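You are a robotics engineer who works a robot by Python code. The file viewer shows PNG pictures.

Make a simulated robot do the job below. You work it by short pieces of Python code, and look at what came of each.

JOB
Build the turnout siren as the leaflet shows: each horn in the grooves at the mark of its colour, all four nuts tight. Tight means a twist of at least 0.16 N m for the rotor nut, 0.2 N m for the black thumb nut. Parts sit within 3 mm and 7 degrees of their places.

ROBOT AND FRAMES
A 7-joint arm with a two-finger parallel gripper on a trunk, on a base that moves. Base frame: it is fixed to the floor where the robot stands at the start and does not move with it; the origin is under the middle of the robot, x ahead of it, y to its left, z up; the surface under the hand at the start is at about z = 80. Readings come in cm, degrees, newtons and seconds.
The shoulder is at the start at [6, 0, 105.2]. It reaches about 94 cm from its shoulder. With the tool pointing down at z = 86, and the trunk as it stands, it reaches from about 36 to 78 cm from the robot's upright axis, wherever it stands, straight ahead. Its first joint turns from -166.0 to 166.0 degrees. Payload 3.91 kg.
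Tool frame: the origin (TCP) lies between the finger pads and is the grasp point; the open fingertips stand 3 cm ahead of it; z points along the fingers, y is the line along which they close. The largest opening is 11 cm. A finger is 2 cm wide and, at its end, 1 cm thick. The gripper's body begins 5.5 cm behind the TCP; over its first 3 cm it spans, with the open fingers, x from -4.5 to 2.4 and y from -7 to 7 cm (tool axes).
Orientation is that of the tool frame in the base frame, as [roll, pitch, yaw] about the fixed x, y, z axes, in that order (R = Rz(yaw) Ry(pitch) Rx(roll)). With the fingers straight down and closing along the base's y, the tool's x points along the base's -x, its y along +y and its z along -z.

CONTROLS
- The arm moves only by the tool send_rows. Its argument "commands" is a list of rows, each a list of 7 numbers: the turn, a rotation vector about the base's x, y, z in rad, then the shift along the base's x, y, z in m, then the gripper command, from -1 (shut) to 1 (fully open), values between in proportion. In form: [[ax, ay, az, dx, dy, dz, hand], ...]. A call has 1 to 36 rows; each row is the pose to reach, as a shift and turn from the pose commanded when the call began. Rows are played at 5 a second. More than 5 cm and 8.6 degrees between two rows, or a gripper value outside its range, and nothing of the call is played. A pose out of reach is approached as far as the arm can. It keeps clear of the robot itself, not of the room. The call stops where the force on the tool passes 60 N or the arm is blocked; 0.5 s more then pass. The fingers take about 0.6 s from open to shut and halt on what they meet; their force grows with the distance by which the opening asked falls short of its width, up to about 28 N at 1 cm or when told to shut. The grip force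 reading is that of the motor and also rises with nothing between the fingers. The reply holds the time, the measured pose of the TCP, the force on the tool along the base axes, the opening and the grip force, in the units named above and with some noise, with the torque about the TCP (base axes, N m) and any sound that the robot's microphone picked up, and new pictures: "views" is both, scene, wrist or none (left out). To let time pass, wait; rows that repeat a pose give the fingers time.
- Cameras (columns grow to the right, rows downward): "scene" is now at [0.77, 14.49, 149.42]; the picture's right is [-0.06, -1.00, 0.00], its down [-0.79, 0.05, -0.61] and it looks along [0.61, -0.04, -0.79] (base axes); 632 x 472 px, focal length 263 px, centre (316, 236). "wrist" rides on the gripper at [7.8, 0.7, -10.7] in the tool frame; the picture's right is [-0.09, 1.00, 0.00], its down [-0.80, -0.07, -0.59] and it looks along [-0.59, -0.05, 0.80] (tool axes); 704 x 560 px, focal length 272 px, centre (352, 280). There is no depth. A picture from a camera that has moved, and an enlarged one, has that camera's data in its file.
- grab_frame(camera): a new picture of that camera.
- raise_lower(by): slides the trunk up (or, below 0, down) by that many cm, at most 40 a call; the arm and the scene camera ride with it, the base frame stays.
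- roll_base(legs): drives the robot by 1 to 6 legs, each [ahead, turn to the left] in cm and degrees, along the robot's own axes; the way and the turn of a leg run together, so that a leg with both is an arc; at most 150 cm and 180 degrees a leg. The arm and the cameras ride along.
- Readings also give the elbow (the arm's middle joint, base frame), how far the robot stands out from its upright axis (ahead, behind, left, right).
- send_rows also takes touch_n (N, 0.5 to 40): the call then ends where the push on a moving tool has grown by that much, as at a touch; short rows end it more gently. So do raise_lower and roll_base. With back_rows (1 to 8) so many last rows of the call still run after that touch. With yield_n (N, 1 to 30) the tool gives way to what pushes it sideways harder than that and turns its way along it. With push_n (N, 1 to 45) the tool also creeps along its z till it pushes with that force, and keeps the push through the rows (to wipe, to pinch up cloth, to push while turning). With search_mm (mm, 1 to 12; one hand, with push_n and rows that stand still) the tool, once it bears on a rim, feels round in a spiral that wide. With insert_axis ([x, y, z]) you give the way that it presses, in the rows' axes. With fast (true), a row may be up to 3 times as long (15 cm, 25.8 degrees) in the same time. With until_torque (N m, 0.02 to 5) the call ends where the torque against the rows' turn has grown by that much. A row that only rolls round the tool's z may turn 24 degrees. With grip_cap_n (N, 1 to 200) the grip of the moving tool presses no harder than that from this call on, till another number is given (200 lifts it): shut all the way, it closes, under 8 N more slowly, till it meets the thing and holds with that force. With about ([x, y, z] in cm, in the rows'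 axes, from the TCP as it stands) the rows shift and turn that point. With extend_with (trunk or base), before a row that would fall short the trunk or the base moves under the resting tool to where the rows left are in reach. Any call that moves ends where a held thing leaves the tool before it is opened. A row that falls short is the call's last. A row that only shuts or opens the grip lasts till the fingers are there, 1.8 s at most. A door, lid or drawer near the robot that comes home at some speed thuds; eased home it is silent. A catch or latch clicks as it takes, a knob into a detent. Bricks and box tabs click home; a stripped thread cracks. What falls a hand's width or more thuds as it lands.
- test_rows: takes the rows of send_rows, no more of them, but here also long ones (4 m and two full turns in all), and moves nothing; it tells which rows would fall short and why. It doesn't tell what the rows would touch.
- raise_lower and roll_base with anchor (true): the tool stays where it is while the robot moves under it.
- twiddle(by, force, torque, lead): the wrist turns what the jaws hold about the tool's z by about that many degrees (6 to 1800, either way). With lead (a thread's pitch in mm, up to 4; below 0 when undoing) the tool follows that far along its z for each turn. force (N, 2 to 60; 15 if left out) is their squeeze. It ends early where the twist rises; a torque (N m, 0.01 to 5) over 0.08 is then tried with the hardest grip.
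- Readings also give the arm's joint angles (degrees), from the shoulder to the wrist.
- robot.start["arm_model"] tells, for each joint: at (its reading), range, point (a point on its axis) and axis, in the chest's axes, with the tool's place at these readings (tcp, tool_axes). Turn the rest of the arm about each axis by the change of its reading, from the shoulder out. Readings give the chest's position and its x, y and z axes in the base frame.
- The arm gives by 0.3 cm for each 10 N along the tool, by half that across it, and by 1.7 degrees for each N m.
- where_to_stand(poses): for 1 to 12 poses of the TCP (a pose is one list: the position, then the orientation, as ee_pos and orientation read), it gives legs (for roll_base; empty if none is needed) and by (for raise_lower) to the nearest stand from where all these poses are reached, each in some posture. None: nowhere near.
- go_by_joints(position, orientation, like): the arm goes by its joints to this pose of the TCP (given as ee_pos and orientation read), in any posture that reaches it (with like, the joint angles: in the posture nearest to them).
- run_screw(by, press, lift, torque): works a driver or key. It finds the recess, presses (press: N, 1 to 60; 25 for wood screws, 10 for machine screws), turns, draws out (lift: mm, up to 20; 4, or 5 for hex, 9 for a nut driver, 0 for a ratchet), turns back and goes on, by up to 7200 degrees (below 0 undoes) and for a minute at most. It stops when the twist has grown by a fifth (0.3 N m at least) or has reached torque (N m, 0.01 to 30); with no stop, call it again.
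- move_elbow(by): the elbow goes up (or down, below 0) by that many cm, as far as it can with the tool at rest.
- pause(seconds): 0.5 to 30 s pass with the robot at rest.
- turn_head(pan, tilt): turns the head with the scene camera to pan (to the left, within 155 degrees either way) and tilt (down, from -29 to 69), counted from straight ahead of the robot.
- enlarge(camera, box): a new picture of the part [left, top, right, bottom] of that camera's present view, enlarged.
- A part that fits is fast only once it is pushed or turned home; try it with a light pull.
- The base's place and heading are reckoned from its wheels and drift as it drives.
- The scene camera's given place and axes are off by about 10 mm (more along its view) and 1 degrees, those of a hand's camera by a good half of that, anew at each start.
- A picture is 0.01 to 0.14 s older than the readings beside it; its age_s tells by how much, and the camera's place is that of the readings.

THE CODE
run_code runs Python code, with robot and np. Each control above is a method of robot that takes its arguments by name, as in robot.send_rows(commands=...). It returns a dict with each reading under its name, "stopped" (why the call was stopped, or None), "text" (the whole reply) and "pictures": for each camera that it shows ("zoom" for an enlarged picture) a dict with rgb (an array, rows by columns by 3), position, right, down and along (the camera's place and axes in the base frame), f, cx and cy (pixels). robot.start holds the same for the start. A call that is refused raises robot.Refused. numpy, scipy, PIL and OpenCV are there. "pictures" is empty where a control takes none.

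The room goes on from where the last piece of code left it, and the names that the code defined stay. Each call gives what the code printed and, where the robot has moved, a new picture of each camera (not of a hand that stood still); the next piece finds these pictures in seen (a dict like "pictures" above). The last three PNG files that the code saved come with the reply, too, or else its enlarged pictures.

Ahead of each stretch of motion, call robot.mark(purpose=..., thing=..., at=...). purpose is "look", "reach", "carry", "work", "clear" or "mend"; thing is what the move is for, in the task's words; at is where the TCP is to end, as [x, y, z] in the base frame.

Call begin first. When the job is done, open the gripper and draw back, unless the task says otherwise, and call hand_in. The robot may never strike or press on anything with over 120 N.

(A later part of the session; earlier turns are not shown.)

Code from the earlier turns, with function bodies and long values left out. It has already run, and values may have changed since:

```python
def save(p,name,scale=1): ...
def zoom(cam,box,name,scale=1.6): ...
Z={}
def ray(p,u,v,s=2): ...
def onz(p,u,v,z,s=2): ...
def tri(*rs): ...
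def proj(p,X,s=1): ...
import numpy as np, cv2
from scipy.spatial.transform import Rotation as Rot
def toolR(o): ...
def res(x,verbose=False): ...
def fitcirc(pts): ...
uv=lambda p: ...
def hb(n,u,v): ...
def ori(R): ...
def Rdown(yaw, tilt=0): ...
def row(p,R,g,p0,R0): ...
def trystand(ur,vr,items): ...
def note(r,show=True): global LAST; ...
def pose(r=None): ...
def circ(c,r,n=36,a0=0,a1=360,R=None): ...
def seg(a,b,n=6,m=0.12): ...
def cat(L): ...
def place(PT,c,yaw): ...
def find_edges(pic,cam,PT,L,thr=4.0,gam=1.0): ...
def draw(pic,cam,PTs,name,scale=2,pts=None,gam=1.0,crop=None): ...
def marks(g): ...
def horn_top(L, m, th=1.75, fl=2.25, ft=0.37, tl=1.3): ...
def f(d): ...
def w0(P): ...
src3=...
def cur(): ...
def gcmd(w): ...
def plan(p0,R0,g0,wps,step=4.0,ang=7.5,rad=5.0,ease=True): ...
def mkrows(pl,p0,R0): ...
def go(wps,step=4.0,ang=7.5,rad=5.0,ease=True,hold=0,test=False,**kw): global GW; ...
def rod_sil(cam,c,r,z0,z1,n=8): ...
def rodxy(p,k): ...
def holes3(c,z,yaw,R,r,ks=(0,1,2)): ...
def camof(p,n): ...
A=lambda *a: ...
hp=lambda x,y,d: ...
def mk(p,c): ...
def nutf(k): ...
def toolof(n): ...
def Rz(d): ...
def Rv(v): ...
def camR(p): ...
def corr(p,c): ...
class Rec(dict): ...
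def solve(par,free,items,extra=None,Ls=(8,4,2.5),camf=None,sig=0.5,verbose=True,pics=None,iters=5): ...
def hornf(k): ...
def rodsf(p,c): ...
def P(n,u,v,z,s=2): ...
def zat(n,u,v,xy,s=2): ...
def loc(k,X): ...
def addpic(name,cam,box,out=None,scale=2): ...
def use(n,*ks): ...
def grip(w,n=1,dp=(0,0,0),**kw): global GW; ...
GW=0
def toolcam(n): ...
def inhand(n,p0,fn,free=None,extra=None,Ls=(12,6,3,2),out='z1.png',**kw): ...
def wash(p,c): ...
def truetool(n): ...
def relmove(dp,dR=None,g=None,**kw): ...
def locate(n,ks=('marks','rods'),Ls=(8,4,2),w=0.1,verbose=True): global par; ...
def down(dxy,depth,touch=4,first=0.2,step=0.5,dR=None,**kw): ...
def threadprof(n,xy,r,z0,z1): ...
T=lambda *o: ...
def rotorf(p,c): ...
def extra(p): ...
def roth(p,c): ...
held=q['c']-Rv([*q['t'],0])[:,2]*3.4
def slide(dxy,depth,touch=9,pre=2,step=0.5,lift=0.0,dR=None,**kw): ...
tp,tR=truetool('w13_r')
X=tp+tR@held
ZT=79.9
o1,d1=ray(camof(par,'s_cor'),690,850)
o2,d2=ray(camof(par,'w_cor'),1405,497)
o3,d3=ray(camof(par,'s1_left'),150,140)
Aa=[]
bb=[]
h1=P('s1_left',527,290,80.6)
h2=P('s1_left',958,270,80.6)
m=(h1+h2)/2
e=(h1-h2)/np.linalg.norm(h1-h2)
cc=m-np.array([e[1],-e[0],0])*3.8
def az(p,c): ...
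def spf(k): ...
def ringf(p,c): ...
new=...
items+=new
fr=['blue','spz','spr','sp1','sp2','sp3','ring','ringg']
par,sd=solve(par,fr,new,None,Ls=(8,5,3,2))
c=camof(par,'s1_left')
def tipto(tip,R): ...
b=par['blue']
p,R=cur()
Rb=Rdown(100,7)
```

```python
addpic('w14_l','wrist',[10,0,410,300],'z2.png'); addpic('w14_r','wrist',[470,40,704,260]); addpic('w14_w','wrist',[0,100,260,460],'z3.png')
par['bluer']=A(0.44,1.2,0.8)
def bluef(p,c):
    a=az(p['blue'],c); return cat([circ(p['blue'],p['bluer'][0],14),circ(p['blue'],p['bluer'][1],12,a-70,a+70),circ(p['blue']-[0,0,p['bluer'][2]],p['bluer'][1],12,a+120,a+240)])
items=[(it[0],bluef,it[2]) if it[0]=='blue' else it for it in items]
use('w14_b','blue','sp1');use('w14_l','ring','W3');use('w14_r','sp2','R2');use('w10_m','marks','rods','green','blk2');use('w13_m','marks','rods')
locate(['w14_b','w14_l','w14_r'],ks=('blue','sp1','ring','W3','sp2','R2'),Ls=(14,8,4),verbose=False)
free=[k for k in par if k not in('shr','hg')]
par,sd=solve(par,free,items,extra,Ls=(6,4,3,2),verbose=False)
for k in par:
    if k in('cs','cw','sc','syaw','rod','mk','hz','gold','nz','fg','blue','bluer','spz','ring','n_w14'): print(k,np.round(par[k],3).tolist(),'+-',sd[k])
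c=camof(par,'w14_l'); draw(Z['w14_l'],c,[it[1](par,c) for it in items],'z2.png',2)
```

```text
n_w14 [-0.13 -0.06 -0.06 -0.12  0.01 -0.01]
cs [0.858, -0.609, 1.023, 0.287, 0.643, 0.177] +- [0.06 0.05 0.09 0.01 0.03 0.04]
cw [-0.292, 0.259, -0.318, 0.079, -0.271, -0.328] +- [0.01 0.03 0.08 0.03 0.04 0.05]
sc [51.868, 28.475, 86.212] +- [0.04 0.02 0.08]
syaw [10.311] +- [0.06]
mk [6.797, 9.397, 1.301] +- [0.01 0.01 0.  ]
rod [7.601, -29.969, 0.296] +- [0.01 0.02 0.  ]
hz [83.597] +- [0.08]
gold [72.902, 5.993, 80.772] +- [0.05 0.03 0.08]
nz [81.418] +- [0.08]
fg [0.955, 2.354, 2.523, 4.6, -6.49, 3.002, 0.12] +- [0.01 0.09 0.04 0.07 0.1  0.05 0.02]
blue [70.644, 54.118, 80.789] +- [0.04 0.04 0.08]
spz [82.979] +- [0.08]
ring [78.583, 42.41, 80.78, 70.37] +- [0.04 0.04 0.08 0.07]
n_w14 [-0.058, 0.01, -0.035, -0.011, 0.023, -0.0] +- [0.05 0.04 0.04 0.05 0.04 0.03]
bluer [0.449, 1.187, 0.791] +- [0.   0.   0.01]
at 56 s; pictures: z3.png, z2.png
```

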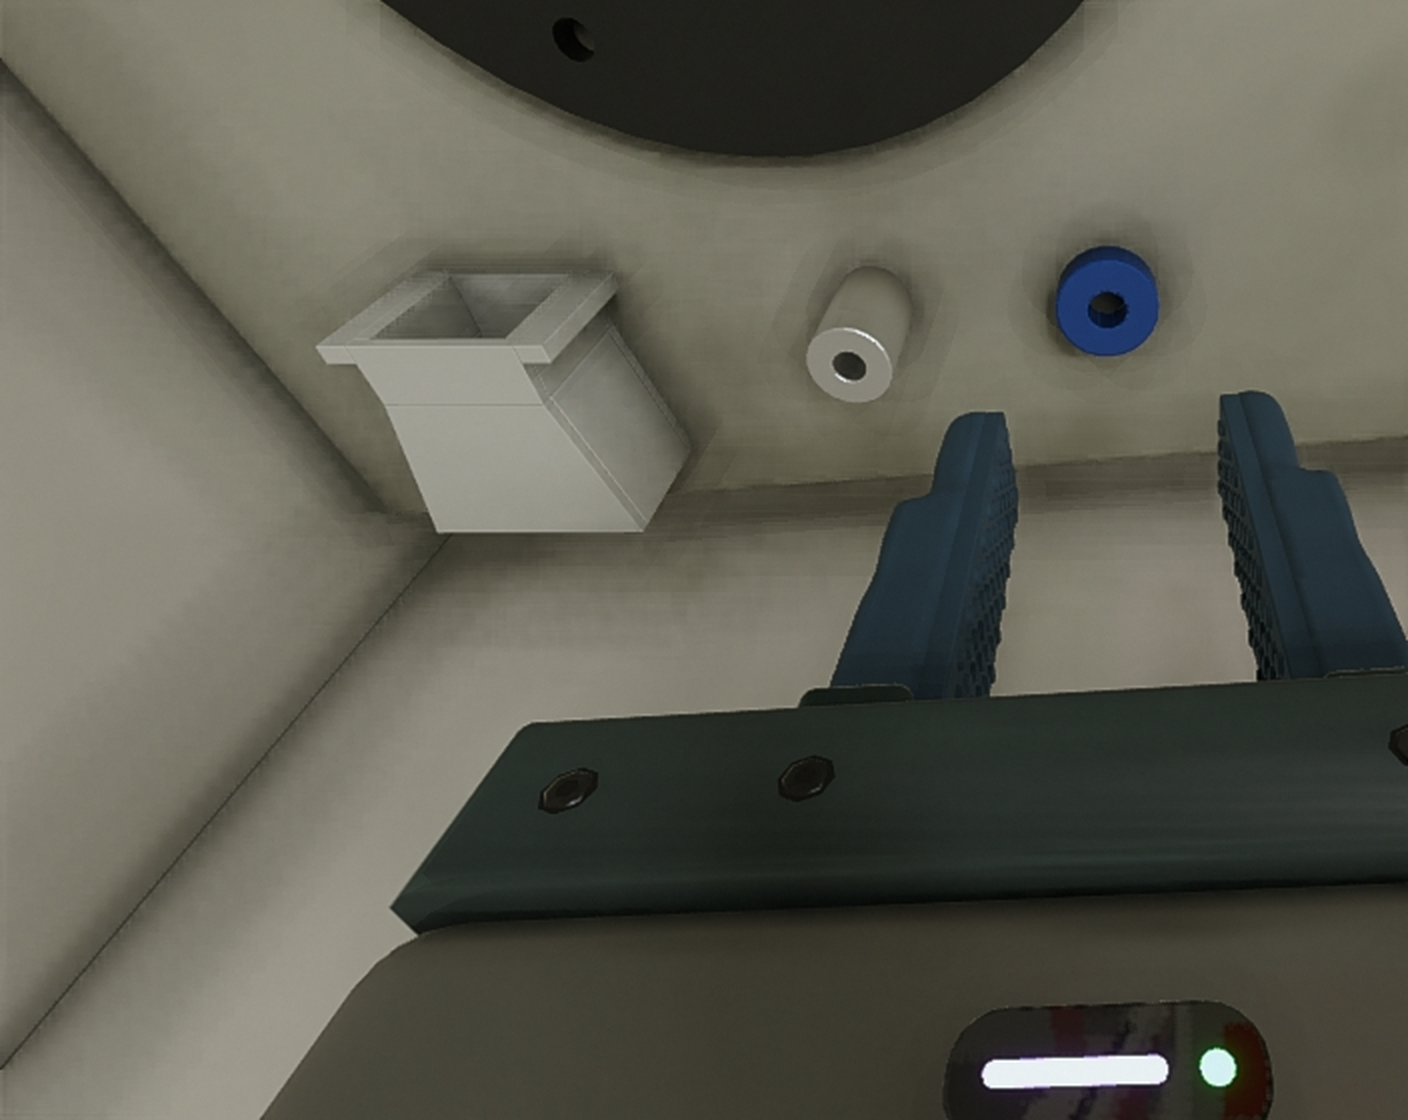

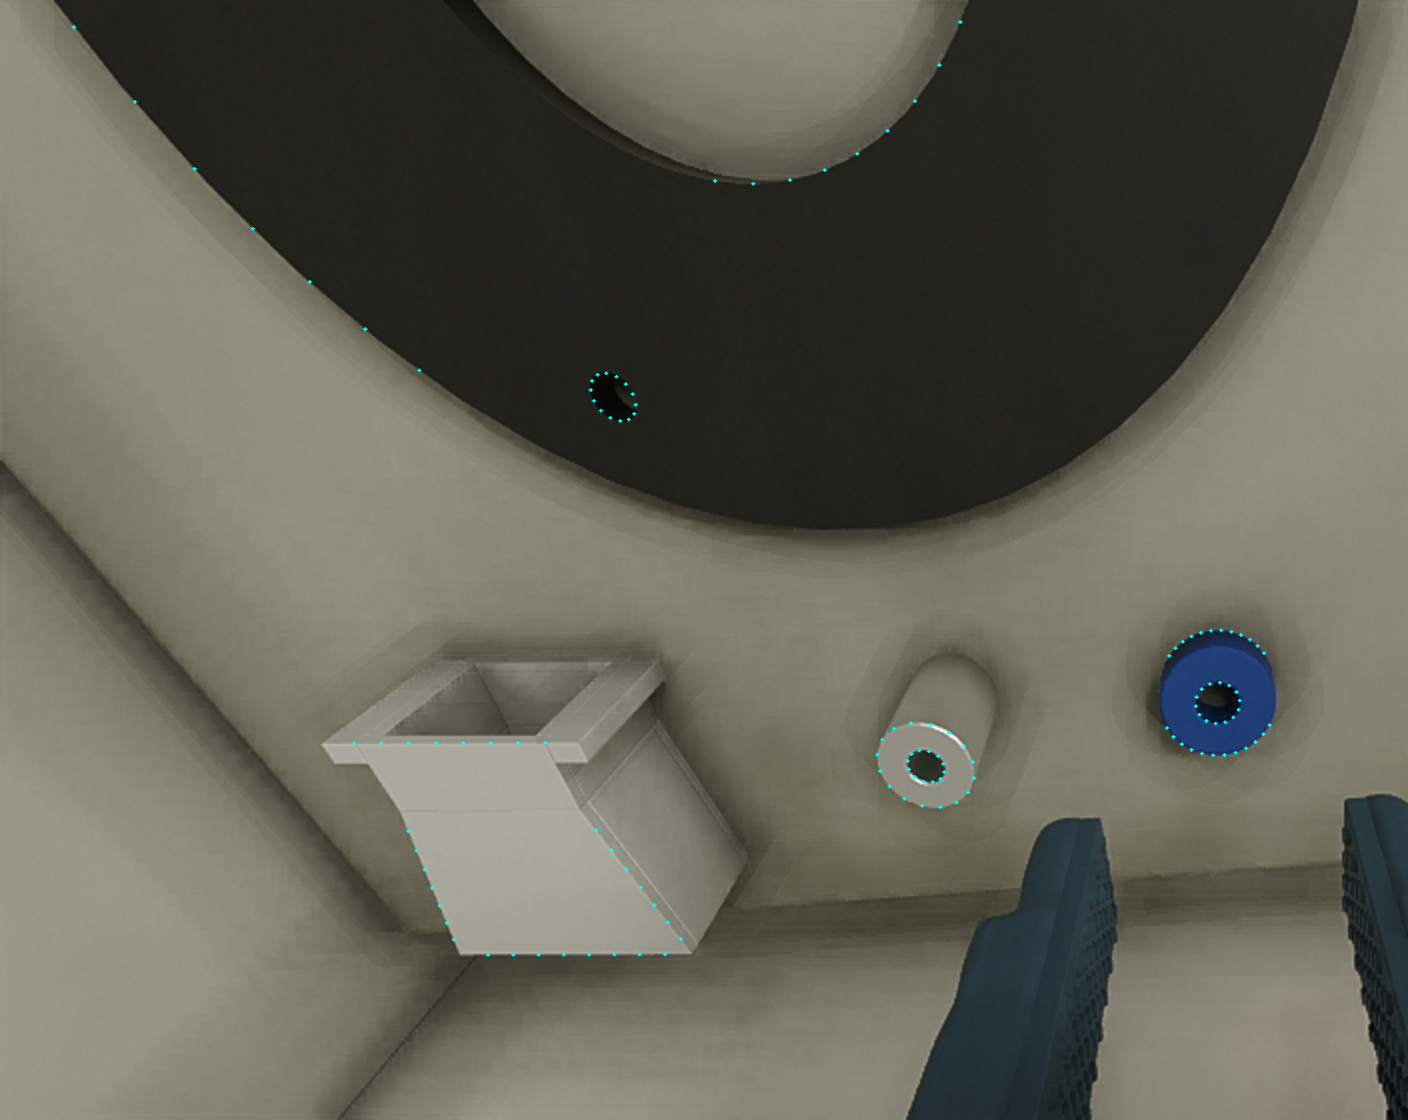

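```python
ZT=80.0
def approach(n,tip,R,g,mid=2.5,step=2.2,**kw):
    tp,tR=truetool(n); d=tipto(tip,R)-tp; p,R_=cur(); print('d',d)
    return go([(p+[d[0],d[1],d[2]+mid],R,g),(p+d,R,g)],step=step,rad=1.2,**kw)
b=par['blue']
robot.mark(purpose='reach',thing='blue washer',at=[float(v) for v in tipto([b[0],b[1],80.27],Rb)])
approach('w14_b',[b[0],b[1],80.27],Rb,3.5)
addpic('w15_b','wrist',[270,150,450,310]); addpic('w15_l','wrist',[10,0,410,330]); locate(['w15_b','w15_l'],ks=('blue','sp1','ring','W3'))
tp,tR=truetool('w15_b'); print('tip',tp-3*tR[:,2],'blue',b)
```

```text
d [ 0.12 -0.26 -5.66]
t 57.8 stopped: None pos [70.81, 53.49, 83.29] ori [-179.8, 7.1, -80.2] F [0.3, -0.7, -0.2] T [-0.01, -0.02, 0.02] open 3.44 ff 0.0
   > joints allow a turn about the tool's z of: [260.0, -120.0]
   at [70.79 53.64 83.32] err [ 0.14 -0.13  0.11] rot err [ 0.23 -0.07 -0.18] j [-17.3, 68.0, 13.7, 49.9, -7.1, 59.9, -64.2] rows 5
W3/w15_l 18/18/30 0.20; blue/w15_b 38/38/38 0.40; blue/w15_l 38/38/38 0.09; sp1/w15_b 5/5/28 0.45; sp1/w15_l 28/28/28 0.20; ring/w15_l 24/26/78 0.25
n_w15 [ 0.1  -0.06  0.08 -0.09  0.1  -0.06]
tip [70.61 54.02 80.26] blue [70.64 54.12 80.79]
at 58 s; pictures: scene, wrist, 190_zoom.png, 191_zoom.png
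```

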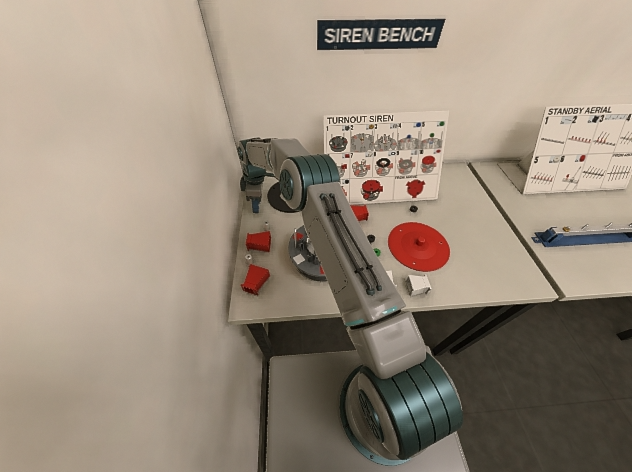

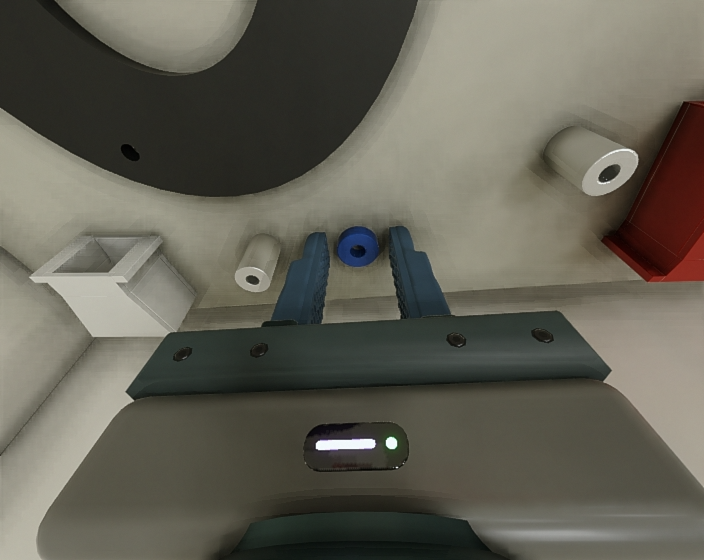

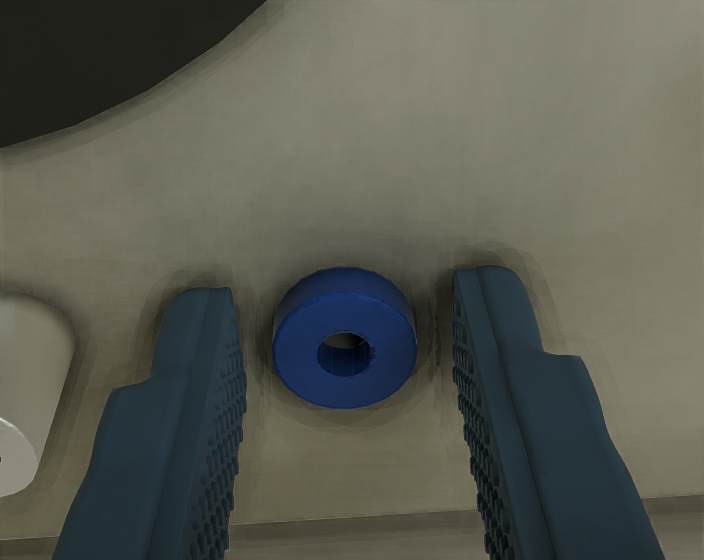

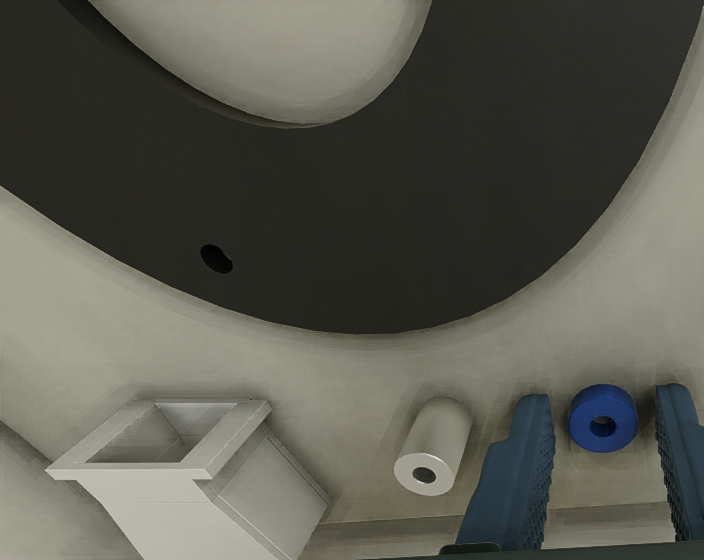

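```python
grip(0)
sc=par['sc']; p,R=cur(); Ri=Rdown(40,7)
robot.mark(purpose='carry',thing='blue washer onto the centre shaft',at=[float(v) for v in tipto([sc[0],sc[1],90.7],Ri)])
go([(p+[-0.5,-1.5,8],R,0,4),([62,42,102],Rdown(75,7),0,6),(tipto([sc[0],sc[1],98.5],Ri),Rdown(42,7),0,2),(tipto([sc[0],sc[1],93.0],Ri),Ri,0)])
addpic('w16_c','wrist',[290,165,430,305]);addpic('w16_m','wrist',[180,0,540,310],'z2.png')
locate('w16_m')
def wash(p,c):
    R=Rv([*p['t'],0]); return cat([circ(p['c'],p['ri'][0],24,R=R),circ(p['c'],p['ro'][0],16,-65,65,R=R),circ(p['c']-R[:,2]*p['h'][0],p['ro'][0],16,120,240,R=R)])
q=inhand('w16_c',dict(c=A(0.15,0,-2.48),t=A(0,7),ri=A(0.449),ro=A(1.19),h=A(0.79)),wash,['c','t'],lambda p:(p['t']-[0,7])/2.0)
held=q['c']-Rv([*q['t'],0])[:,2]*0.8
tp,tR=truetool('w16_c'); X=tp+tR@held; print('bottom',X,'off',X-par['sc'],'axis',(tR@Rv([*q['t'],0]))[:,2]*57.3)
```

```text
t 58.3 stopped: None pos [70.8, 53.5, 83.24] ori [-179.8, 7.1, -80.2] F [0.0, -0.3, -0.5] T [0.01, 0.03, 0.01] open 2.29 ff 27.9
   > mean force: [0.17, -0.03, -0.04]
   > joints allow a turn about the tool's z of: [260.0, -120.0]
t 61.7 stopped: None pos [51.67, 28.11, 96.21] ori [179.9, 6.8, -140.1] F [0.0, 0.1, 0.2] T [0.02, 0.01, 0.03] open 2.29 ff 28.3
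   > joints allow a turn about the tool's z of: [250.0, -210.0]
   at [51.68 28.05 96.06] err [ 0.09 -0.19  0.09] rot err [0.13 0.36 0.02] j [-7.2, 15.6, 2.4, 124.3, 3.5, 33.9, -23.3] rows 15
marks/w16_m 88/92/120 0.10; rods/w16_m 47/48/48 0.15
n_w16 [-0.    0.02 -0.01 -0.05  0.03  0.01]
h/w16_c 51/56/56 0.19
c [0.157, -0.005, -2.426] +- [0.01 0.   0.02]
t [0.253, 6.52] +- [0.35 0.29]
ri [0.449] +- None
ro [1.19] +- None
h [0.79] +- None
bottom [52.02 28.36 92.9 ] off [ 0.16 -0.12  6.69] axis [ 0.13 -0.67 57.3 ]
at 62 s; pictures: scene, wrist, z2.png, z1.png
```

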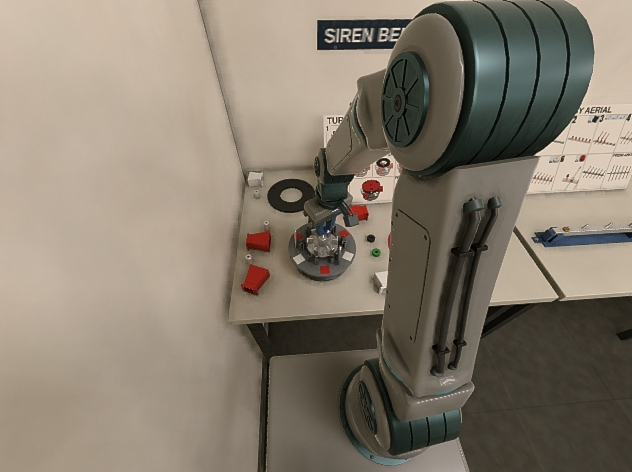

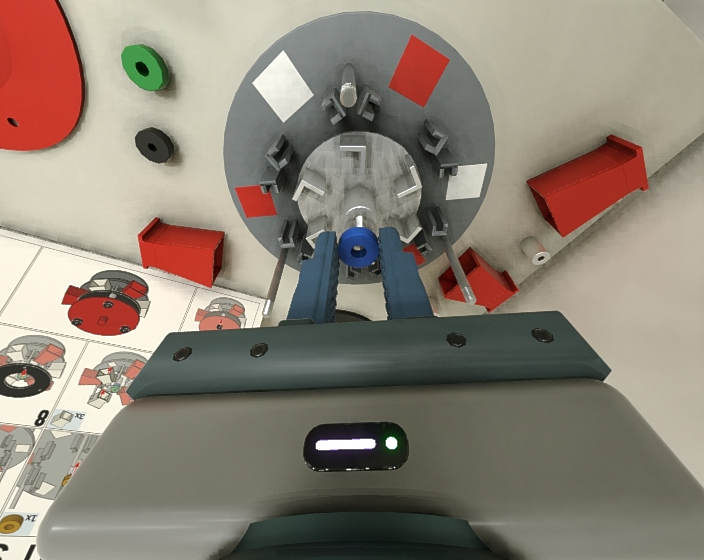

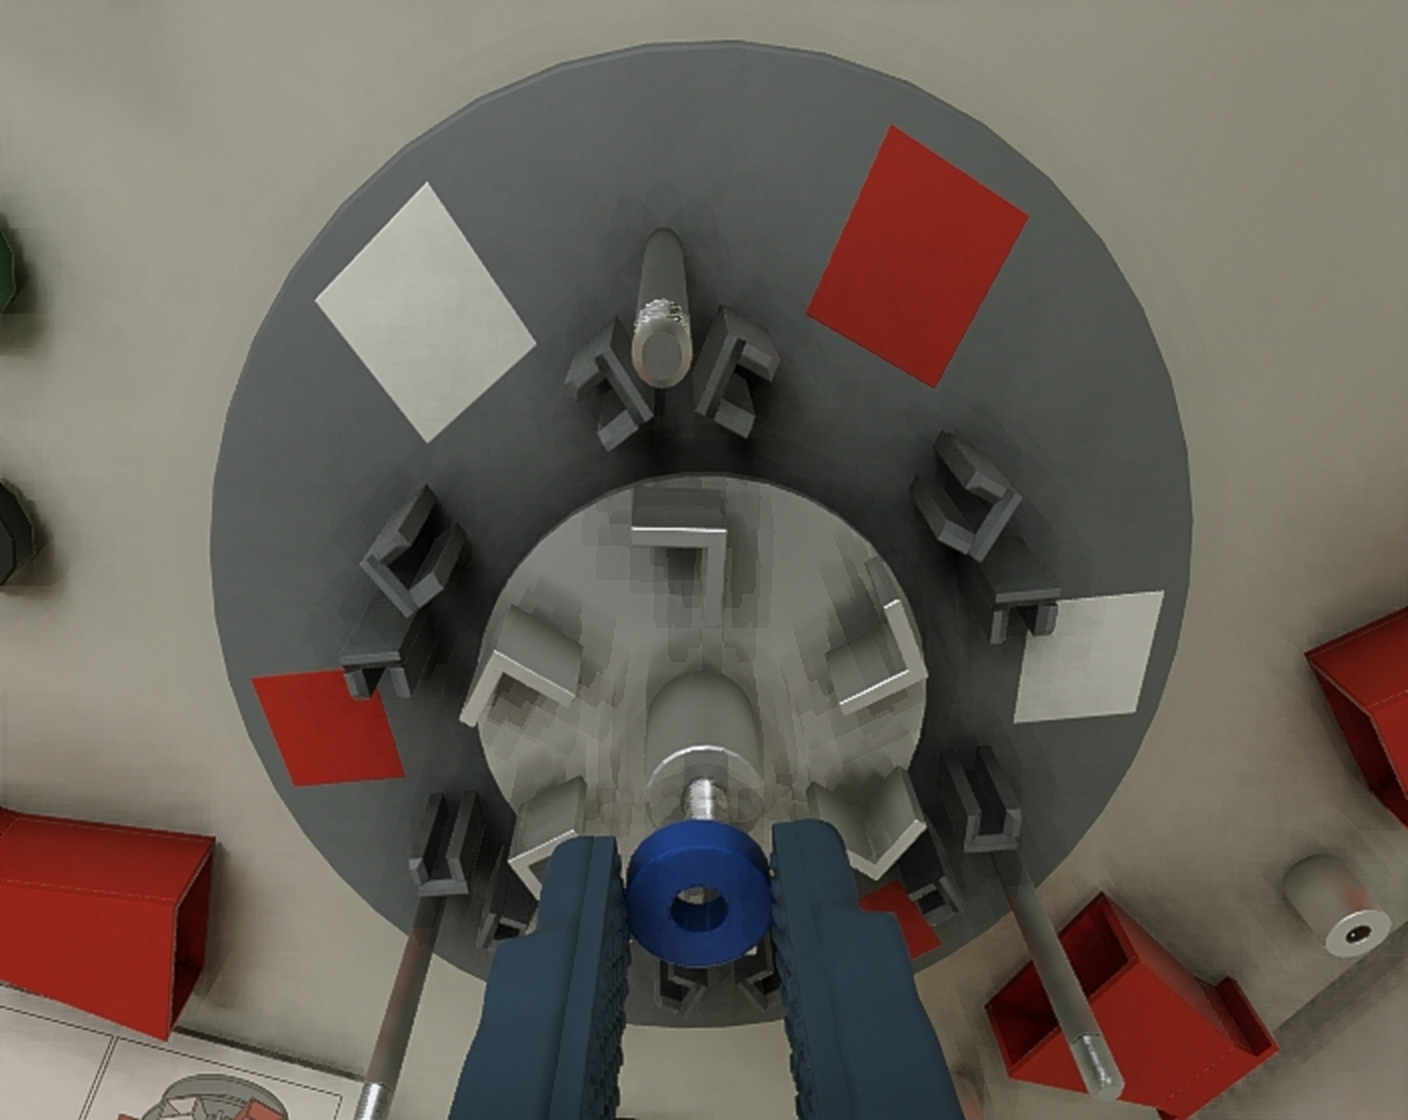

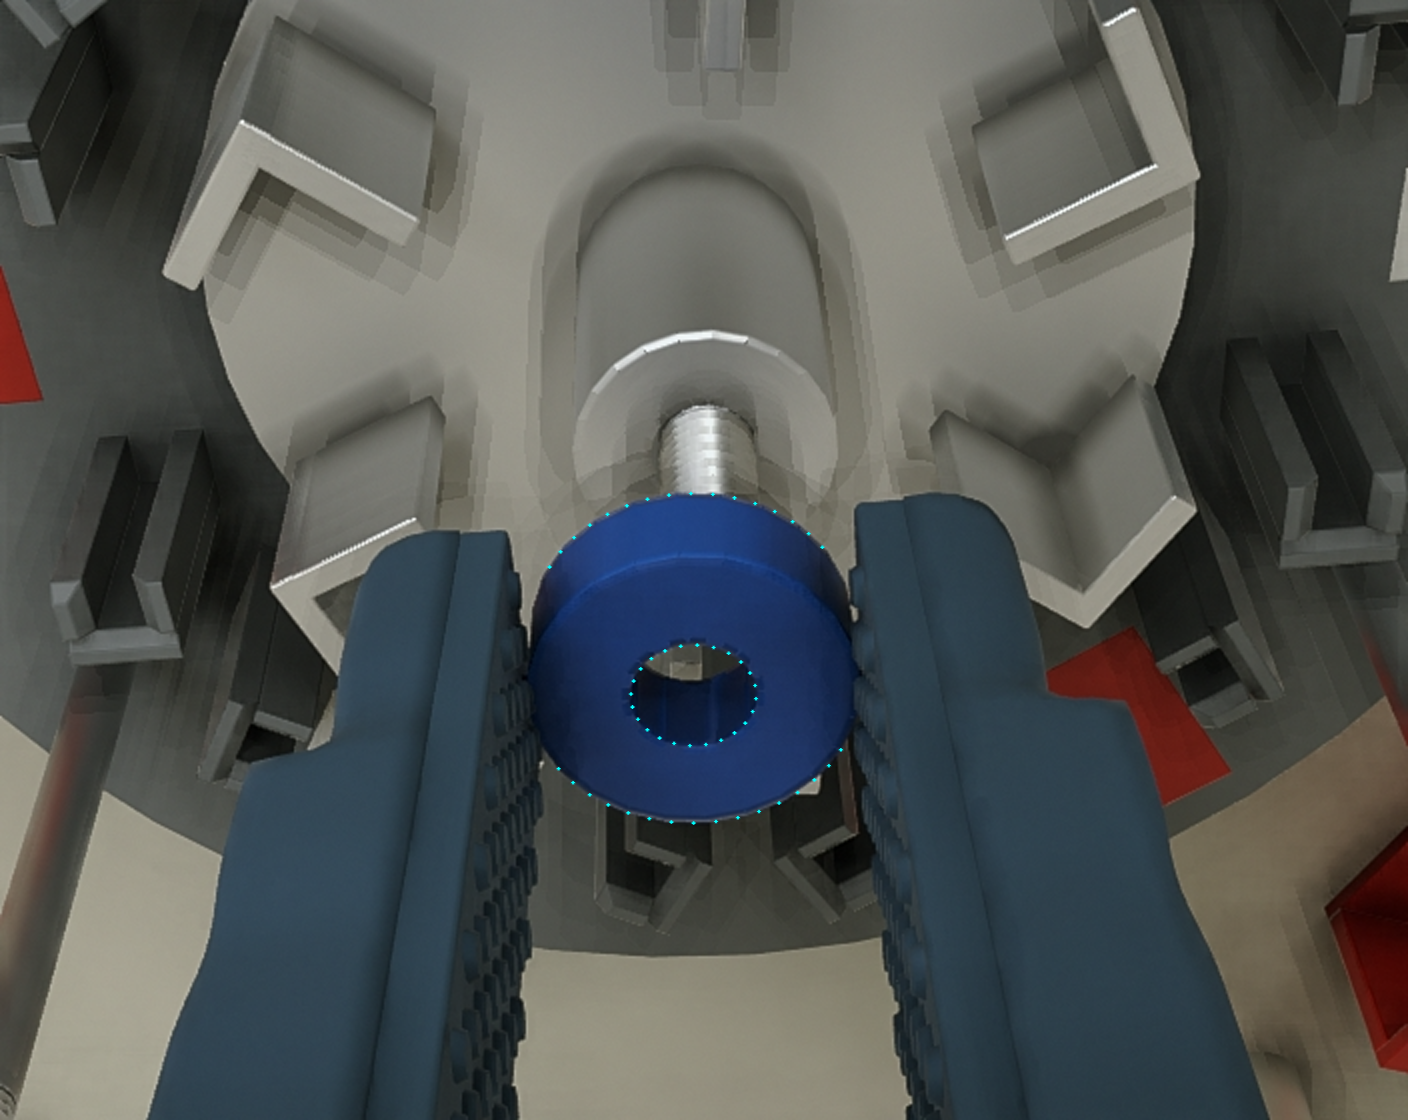

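```python
CMD=np.array(cur()[0]); 
_send=robot.send_rows
def send(commands,**kw):
    global CMD
    p0=cur()[0]; r=_send(commands=commands,**kw); d=np.array(commands[-1][3:6])*100
    if r['stopped']: d[2]=cur()[0][2]-p0[2]
    CMD=CMD+d; return r
import inspect
src3b=src3.replace('robot.send_rows(','send(').replace('CAMT=[]','').replace('GW=11.0',''); exec(src3b)
def grip(w,n=1,dp=(0,0,0),**kw):
    global GW
    r=send([[0,0,0,*[float(d)/100 for d in dp],gcmd(w)]]*n,**kw); GW=w; return note(r)
def slide(dxy,depth,touch=9,pre=1,step=0.5,lift=0.0,dR=None,**kw):
    rv=[0,0,0] if dR is None else [float(v) for v in Rot.from_matrix(dR).as_rotvec()]
    zs=[-lift]*pre+[max(0.15,-lift+0.15),max(0.4,-lift+0.4)]
    while zs[-1]<depth-1e-6: zs.append(min(depth,zs[-1]+step))
    rows=[[*rv,float(dxy[0])/100,float(dxy[1])/100,-float(z)/100,gcmd(GW)] for z in zs]
    p0=cur()[0]; r=send(rows,touch_n=touch,**kw); note(r); p=cur()[0]; print('   at',p,'moved',p-p0); return r
LOG=[]
def logit(n):
    tp,tR=truetool(n); LOG.append((n,CMD.copy(),tp,cur()[0])); print('   true-cmd',tp-CMD,'read-cmd',cur()[0]-CMD); return tp,tR
logit('w16_m')
slide([-0.16,0.12],2.7,lift=-0.15)
addpic('w17_c','wrist',[290,165,430,305],'z1.png',1.5);addpic('w17_m','wrist',[180,0,540,310]); locate('w17_m')
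tp,tR=logit('w17_m'); X=tp+tR@held; print('bottom',X,'off',X-par['sc'])
```

```text
true-cmd [0.01 0.01 0.03] read-cmd [0. 0. 0.]
t 63.9 stopped: stopped in row 8: the force on the tool changed by as much as was asked; the commanded pose now lies on the row's line, as far along as the tool got pos [51.49, 28.18, 93.6] ori [179.8, 6.9, -140.0] F [0.6, 0.0, 1.0] T [-0.02, 0.0, -0.03] open 2.29 ff 28.2
   > joints allow a turn about the tool's z of: [250.0, -210.0]
   > stopped in row 8: the force on the tool changed by as much as was asked; the commanded pose now lies on the row's line, as far along as the tool got
   at [51.58 28.21 93.63] moved [-0.1   0.17 -2.43]
marks/w17_m 80/82/120 0.13; rods/w17_m 38/38/48 0.19
n_w17 [ 0.06 -0.03  0.01 -0.04  0.03  0.1 ]
   true-cmd [ 0.02  0.1  -0.02] read-cmd [0.06 0.05 0.  ]
bottom [51.87 28.57 90.42] off [0.   0.09 4.21]
at 64 s; pictures: scene, wrist, z1.png
```

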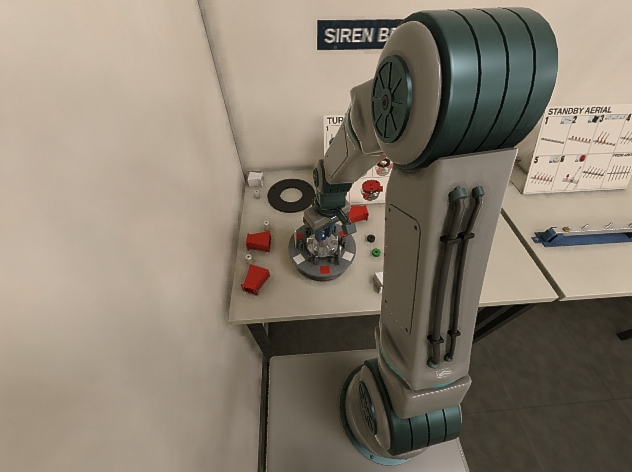

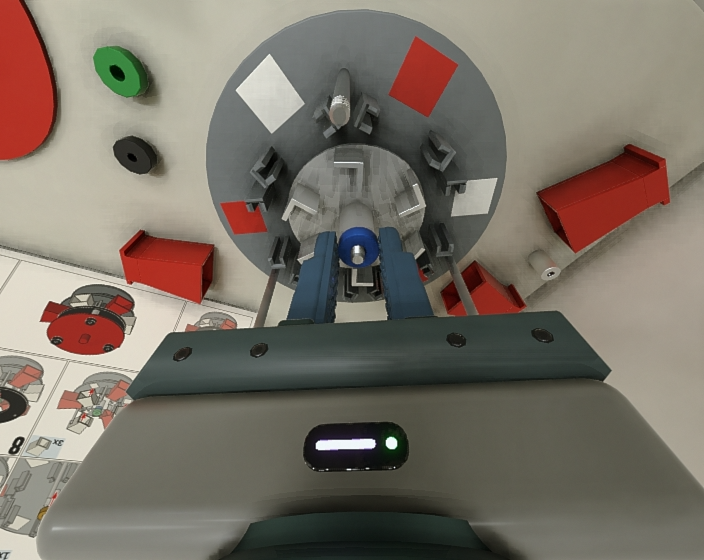

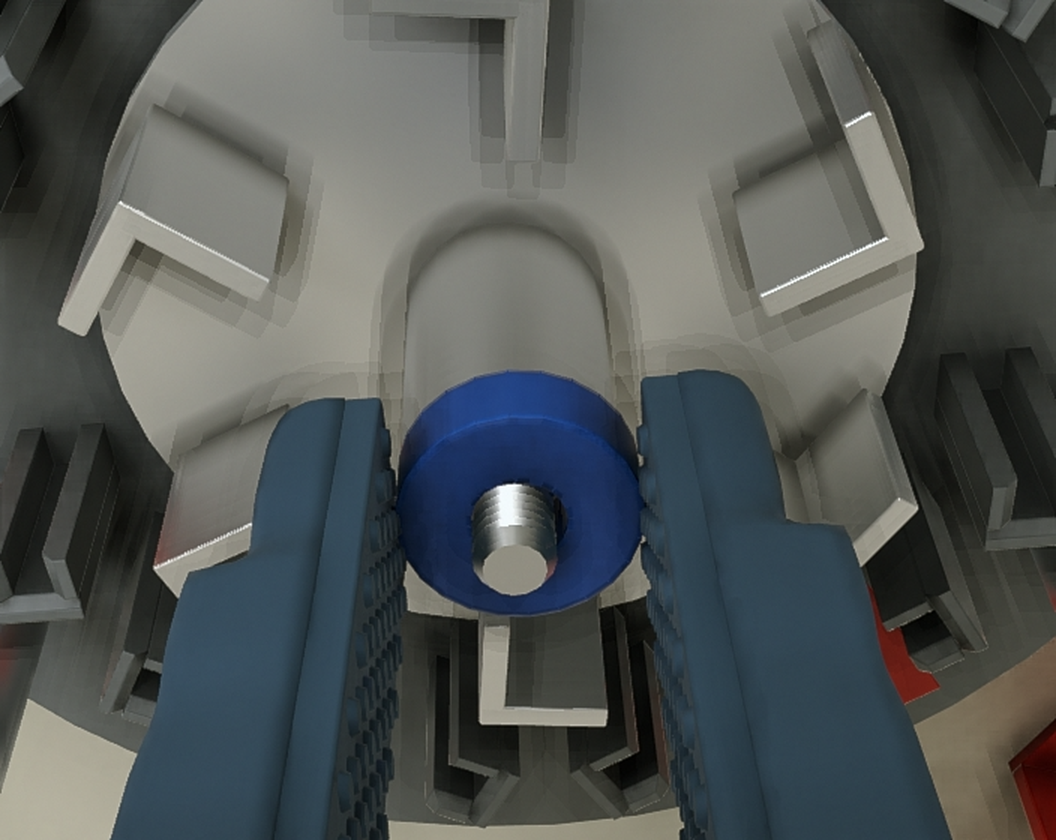

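```python
addpic('w17_n','wrist',[50,35,215,185])
def poly(c,r,a0,n=12,m=3,R=None,sel=None):
    L=[]
    for k in range(n):
        a=a0+360/n*k
        if sel is not None and not sel(a): continue
        nn=np.array([np.cos(np.radians(a)),np.sin(np.radians(a)),0]);t=np.array([-nn[1],nn[0],0]);h=r*np.tan(np.pi/n)
        L.append(seg(nn*r-t*h,nn*r+t*h,m,0.22))
    Pp,Tt=cat(L)
    if R is not None: Pp=Pp@R.T;Tt=Tt@R.T
    return Pp+np.array(c),Tt
def nutyaw(k,n,z=None,r0=1.4,plot=None):
    # radial profile of the top outline: phase of its 12th harmonic
    c=camof(par,n); cen=np.array([*par[k][:2],z or par['nz'][0]]); a=az(cen,c)
    PT=circ(cen,r0,120,a-75,a+75); e,nn,ok=find_edges(Z[n],c,PT,9,gam=0.7)
    W=np.array([onz(c,u,v,cen[2],1) for u,v in e])-cen; r=np.hypot(W[:,0],W[:,1]); t=np.arctan2(W[:,1],W[:,0])
    Am=np.c_[np.ones(len(t)),np.cos(t),np.sin(t),np.cos(12*t),np.sin(12*t)][ok]; x=np.linalg.lstsq(Am,r[ok],rcond=None)[0]
    flat=(np.degrees(np.arctan2(x[4],x[3]))/12+15)%30
    print(k,n,'r',r[ok].min().round(3),r[ok].max().round(3),'amp',np.hypot(x[3],x[4]).round(3),'flat normal',flat.round(1)); return flat
for k,n in(('green','w17_n'),('green','w_lid'),('green','w4_l'),('blk2','w17_n'),('blk1','w3_l'),('blk1','w2_gold'),('blk3','w6_c')):
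    nutyaw(k,n)
c=camof(par,'w17_n'); draw(Z['w17_n'],c,[circ((*par['green'],par['nz'][0]),1.4),circ((*par['blk2'],par['nz'][0]),1.4),circ((*par['blk2'],80),1.4),circ((*par['green'],80),1.4)],'z1.png',2,gam=0.7)
```

```text
green w17_n r 1.284 1.348 amp 0.019 flat normal 14.1
green w_lid r 1.297 1.348 amp 0.017 flat normal 13.9
green w4_l r 1.27 1.327 amp 0.017 flat normal 13.8
blk2 w17_n r 1.267 1.331 amp 0.018 flat normal 14.7
blk1 w3_l r 1.269 1.32 amp 0.018 flat normal 7.0
blk1 w2_gold r 1.286 1.337 amp 0.017 flat normal 7.7
blk3 w6_c r 1.344 1.448 amp 0.016 flat normal 27.3
at 64 s; pictures: z1.png
```

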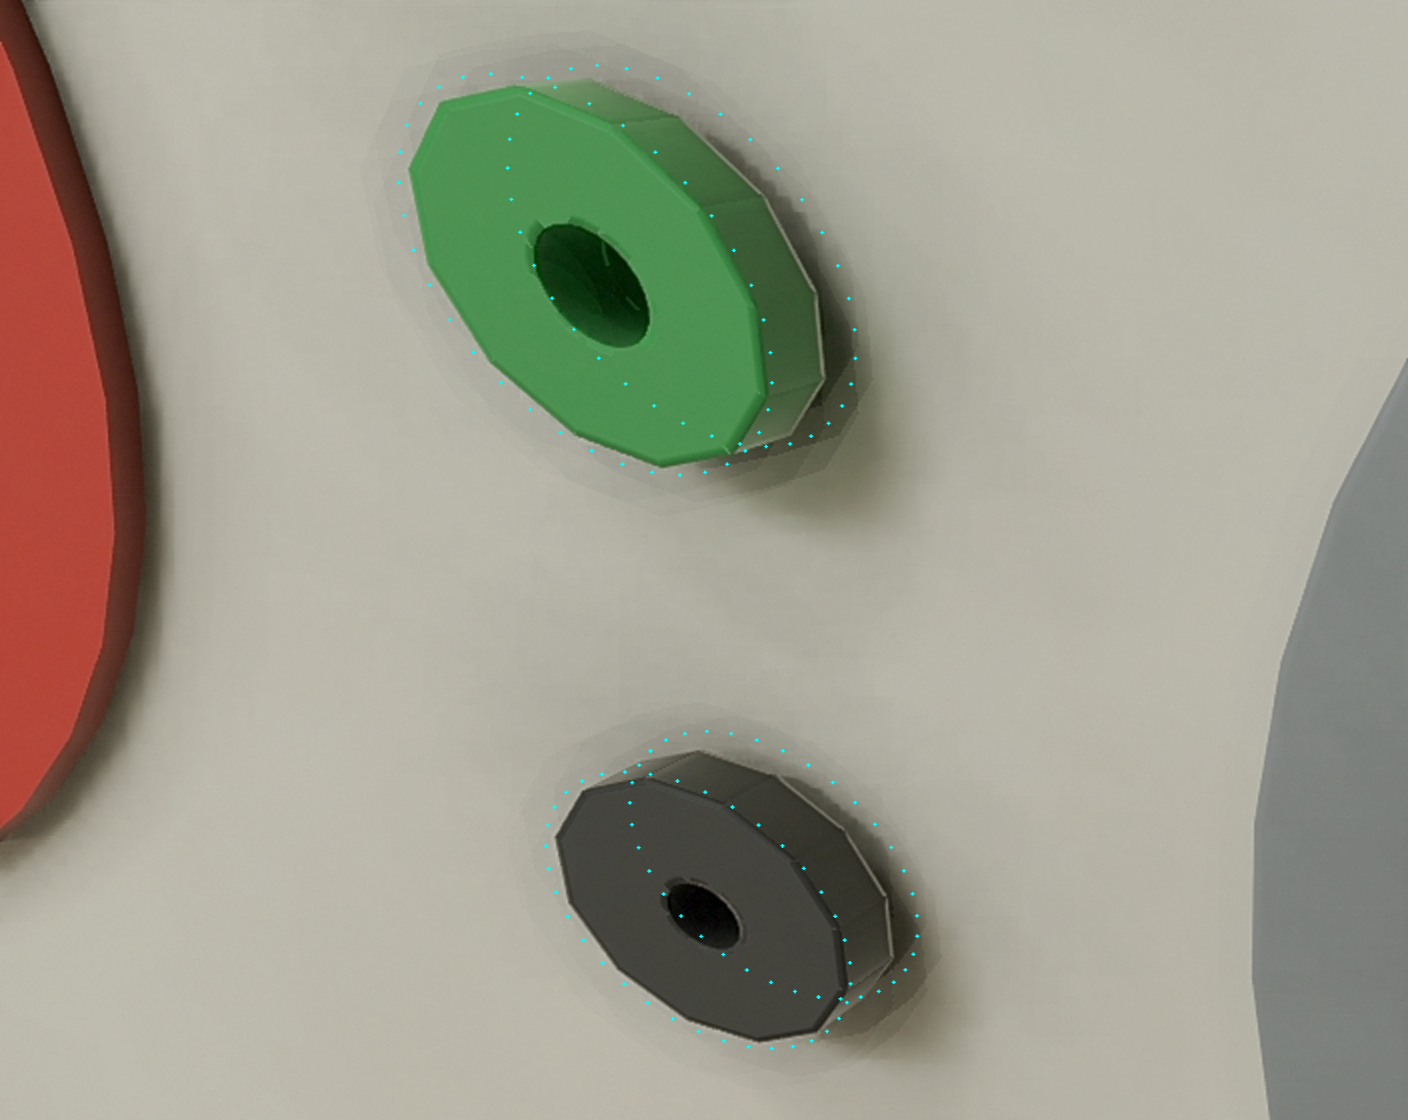

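```python
g=par['green']; p,R=cur(); Rg=Rdown(14)
robot.mark(purpose='clear',thing='blue washer',at=[float(p[0]),float(p[1]),100])
grip(3.4)
robot.mark(purpose='reach',thing='green rotor nut',at=[float(g[0]),float(g[1]),83.3])
go([(p+[0,0,7],Rdown(37,5),3.6,3),([g[0],g[1],99.5],Rdown(17,0.5),3.8,5),([g[0],g[1],88],Rg,3.8)],step=4)
addpic('w18_c','wrist',[270,130,450,300],'z1.png',1.5);addpic('w18_m','wrist',[330,0,704,320]);addpic('w18_l','wrist',[30,60,340,320])
locate(['w18_c','w18_m','w18_l'],ks=('marks','rods','green','blk2','lid','lidh')); logit('w18_c'); nutyaw('green','w18_c',r0=1.32)
```

```text
t 64.5 stopped: None pos [51.49, 28.2, 93.59] ori [179.8, 6.9, -140.0] F [0.1, -0.2, 0.1] T [-0.01, 0.05, -0.02] open 3.38 ff 0.2
   > mean force: [-0.31, 0.13, -0.04]
   > joints allow a turn about the tool's z of: [250.0, -210.0]
t 67.2 stopped: None pos [54.73, 11.39, 87.96] ori [-179.9, 0.0, -166.1] F [-0.6, 0.3, 1.0] T [-0.01, 0.0, 0.02] open 3.8 ff 0.1
   > joints allow a turn about the tool's z of: [250.0, -210.0]
   at [54.69 11.57 87.98] err [-0.27 -0.03 -0.02] rot err [ 0.02 -0.05 -0.11] j [6.5, 28.3, -7.2, 121.9, 6.5, 30.1, -22.4] rows 11
marks/w18_m 31/31/120 0.08; lidh/w18_l 42/42/42 0.12; lid/w18_c 5/5/40 0.11; lid/w18_l 24/24/40 0.21; blk2/w18_c 14/14/14 0.38; blk2/w18_m 14/14/14 0.12; green/w18_c 14/14/14 0.47; green/w18_m 14/14/14 0.14
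n_w18 [-0.03  0.06  0.09 -0.    0.02 -0.05]
   true-cmd [-0.11  0.02 -0.07] read-cmd [-0.21  0.02 -0.04]
green w18_c r 1.251 1.43 amp 0.019 flat normal 14.5
at 67 s; pictures: scene, wrist, z1.png
```

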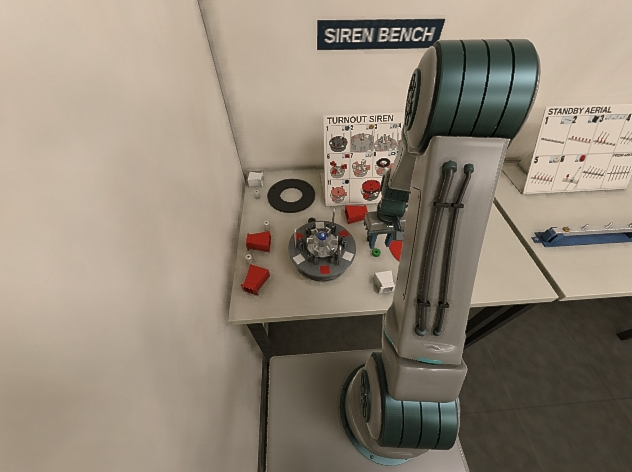

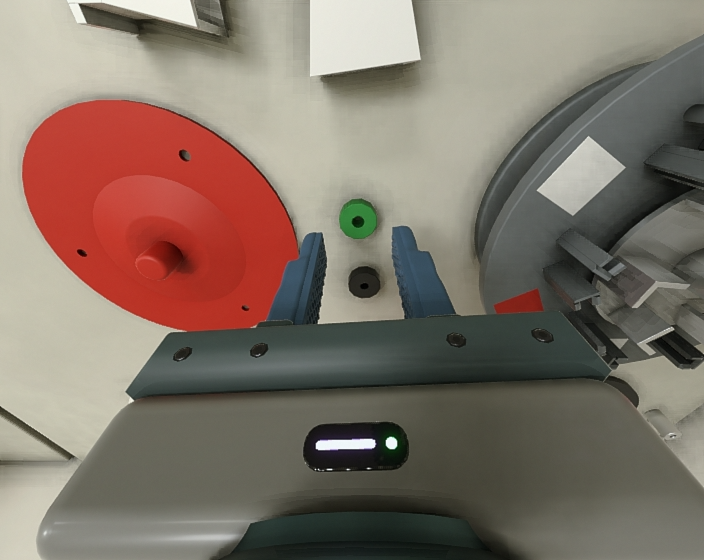

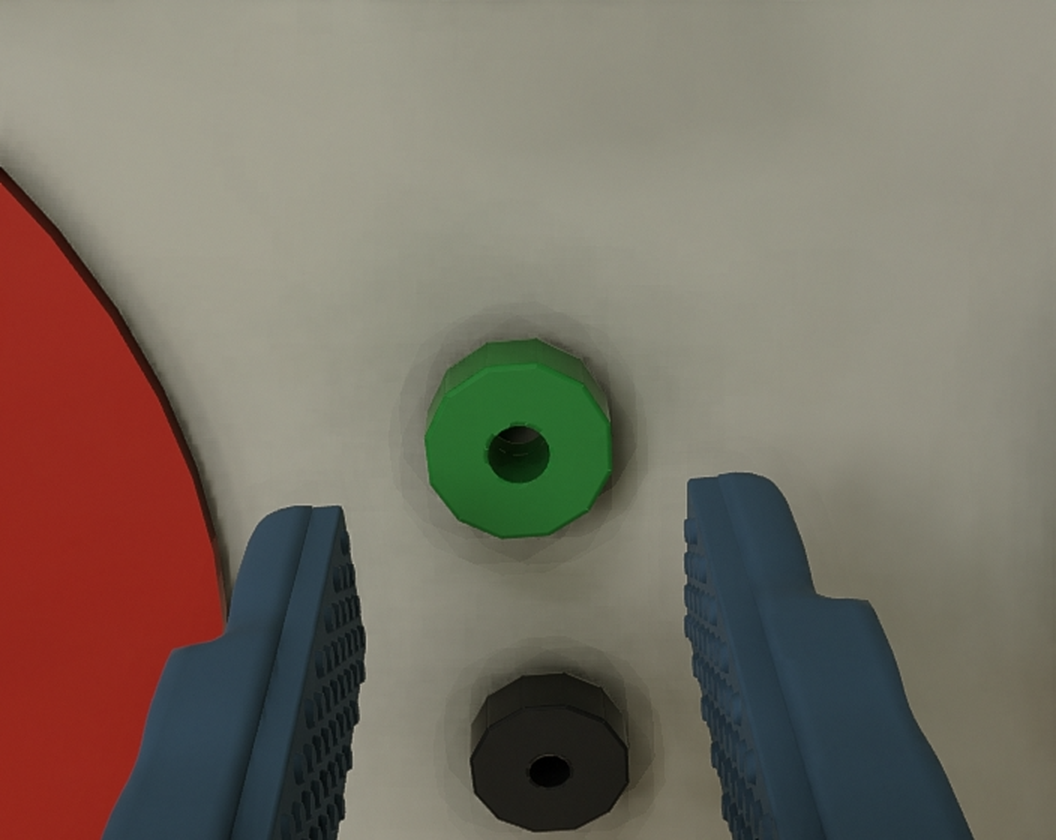

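```python
par['green']=A(*par['green'][:2],81.3,14.0); par['gg']=A(0.42,1.3,1.3); par['bg']=A(0.32,1.3,1.4)
for k,a in(('blk1',7.3),('blk2',14.7),('blk3',27.3)): par[k]=A(*par[k][:2],a)
def angd(a,b): return abs((a-b+180)%360-180)
def nutm(cen,yaw,g,c,a=None,R=None):
    a=az(cen,c) if a is None else a
    ks=np.arange(12)*30
    top=poly(cen,g[1],yaw,R=R,m=2); zz=np.array([0,0,1.]) if R is None else R[:,2]; bot=poly(cen-zz*g[2],g[1],yaw,R=R,m=2)
    k0=int(round((a-yaw0(yaw))/30))
    it=[(2*((k0+j)%12)+i) for j in(-2,-1,0,1,2) for i in(0,1)]; ib=[(2*((k0+6+j)%12)+i) for j in(-1,0,1) for i in(0,1)]
    return cat([circ(cen,g[0],14,R=R),(top[0][it],top[1][it]),(bot[0][ib],bot[1][ib])])
yaw0=lambda y:np.round(y/2)*2+0.013
def nutf(k):
    if k=='green': return lambda p,c:nutm(p[k][:3],p[k][3],p['gg'],c,a=np.round(az(p[k],c)/3)*3)
    return lambda p,c:nutm(np.array([*p[k][:2],p['nz'][0]]),p[k][2],p['bg'],c,a=np.round(az(p[k],c)/3)*3)
items=[(it[0],nutf(it[0]),it[2],dict(gam=0.6)) if it[0] in('green','blk1','blk2','blk3') else it for it in items]
use('w17_n','green','blk2');use('w17_m','marks','rods');use('w16_m','marks','rods');use('w18_c','green','blk2');use('w18_m','marks');use('w18_l','lid','lidh');use('w6_c','blk3');use('w6_m','marks','rods')
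fr=['green','gg','bg','blk1','blk2','blk3','nz','n_w18','n_w17','n_w6']
its=[it for it in items if it[0] in('green','blk1','blk2','blk3','marks','lid','lidh')]
par,sd=solve(par,fr,its,lambda p:np.r_[p['n_w18'],p['n_w17'],p['n_w6']]/0.07,Ls=(6,4,2),verbose=False)
for k in fr: print(k,np.round(par[k],3).tolist(),sd[k])
c=camof(par,'w18_c'); draw(Z['w18_c'],c,[it[1](par,c) for it in its],'z1.png',1.5,gam=0.7)
```

```text
green [54.964, 11.608, 81.402, 13.698] [0.   0.   0.01 0.47]
gg [0.429, 1.299, 0.958] [0.   0.   0.01]
bg [0.321, 1.284, 0.984] [0.   0.   0.01]
blk1 [75.642, -2.548, 7.397] [0.   0.   0.86]
blk2 [60.429, 13.063, 14.145] [0.  0.  0.6]
blk3 [65.83, 33.121, 30.715] [0.   0.   1.04]
nz [81.413] [0.]
n_w18 [-0.024, 0.065, 0.087, 0.011, 0.015, -0.054] [0.01 0.01 0.   0.03 0.02 0.01]
n_w17 [0.069, -0.031, 0.012, -0.044, 0.005, 0.09] [0.01 0.01 0.01 0.04 0.02 0.01]
n_w6 [-0.024, -0.072, 0.015, 0.055, -0.028, 0.01] [0.01 0.01 0.01 0.03 0.03 0.03]
at 67 s; pictures: z1.png
```

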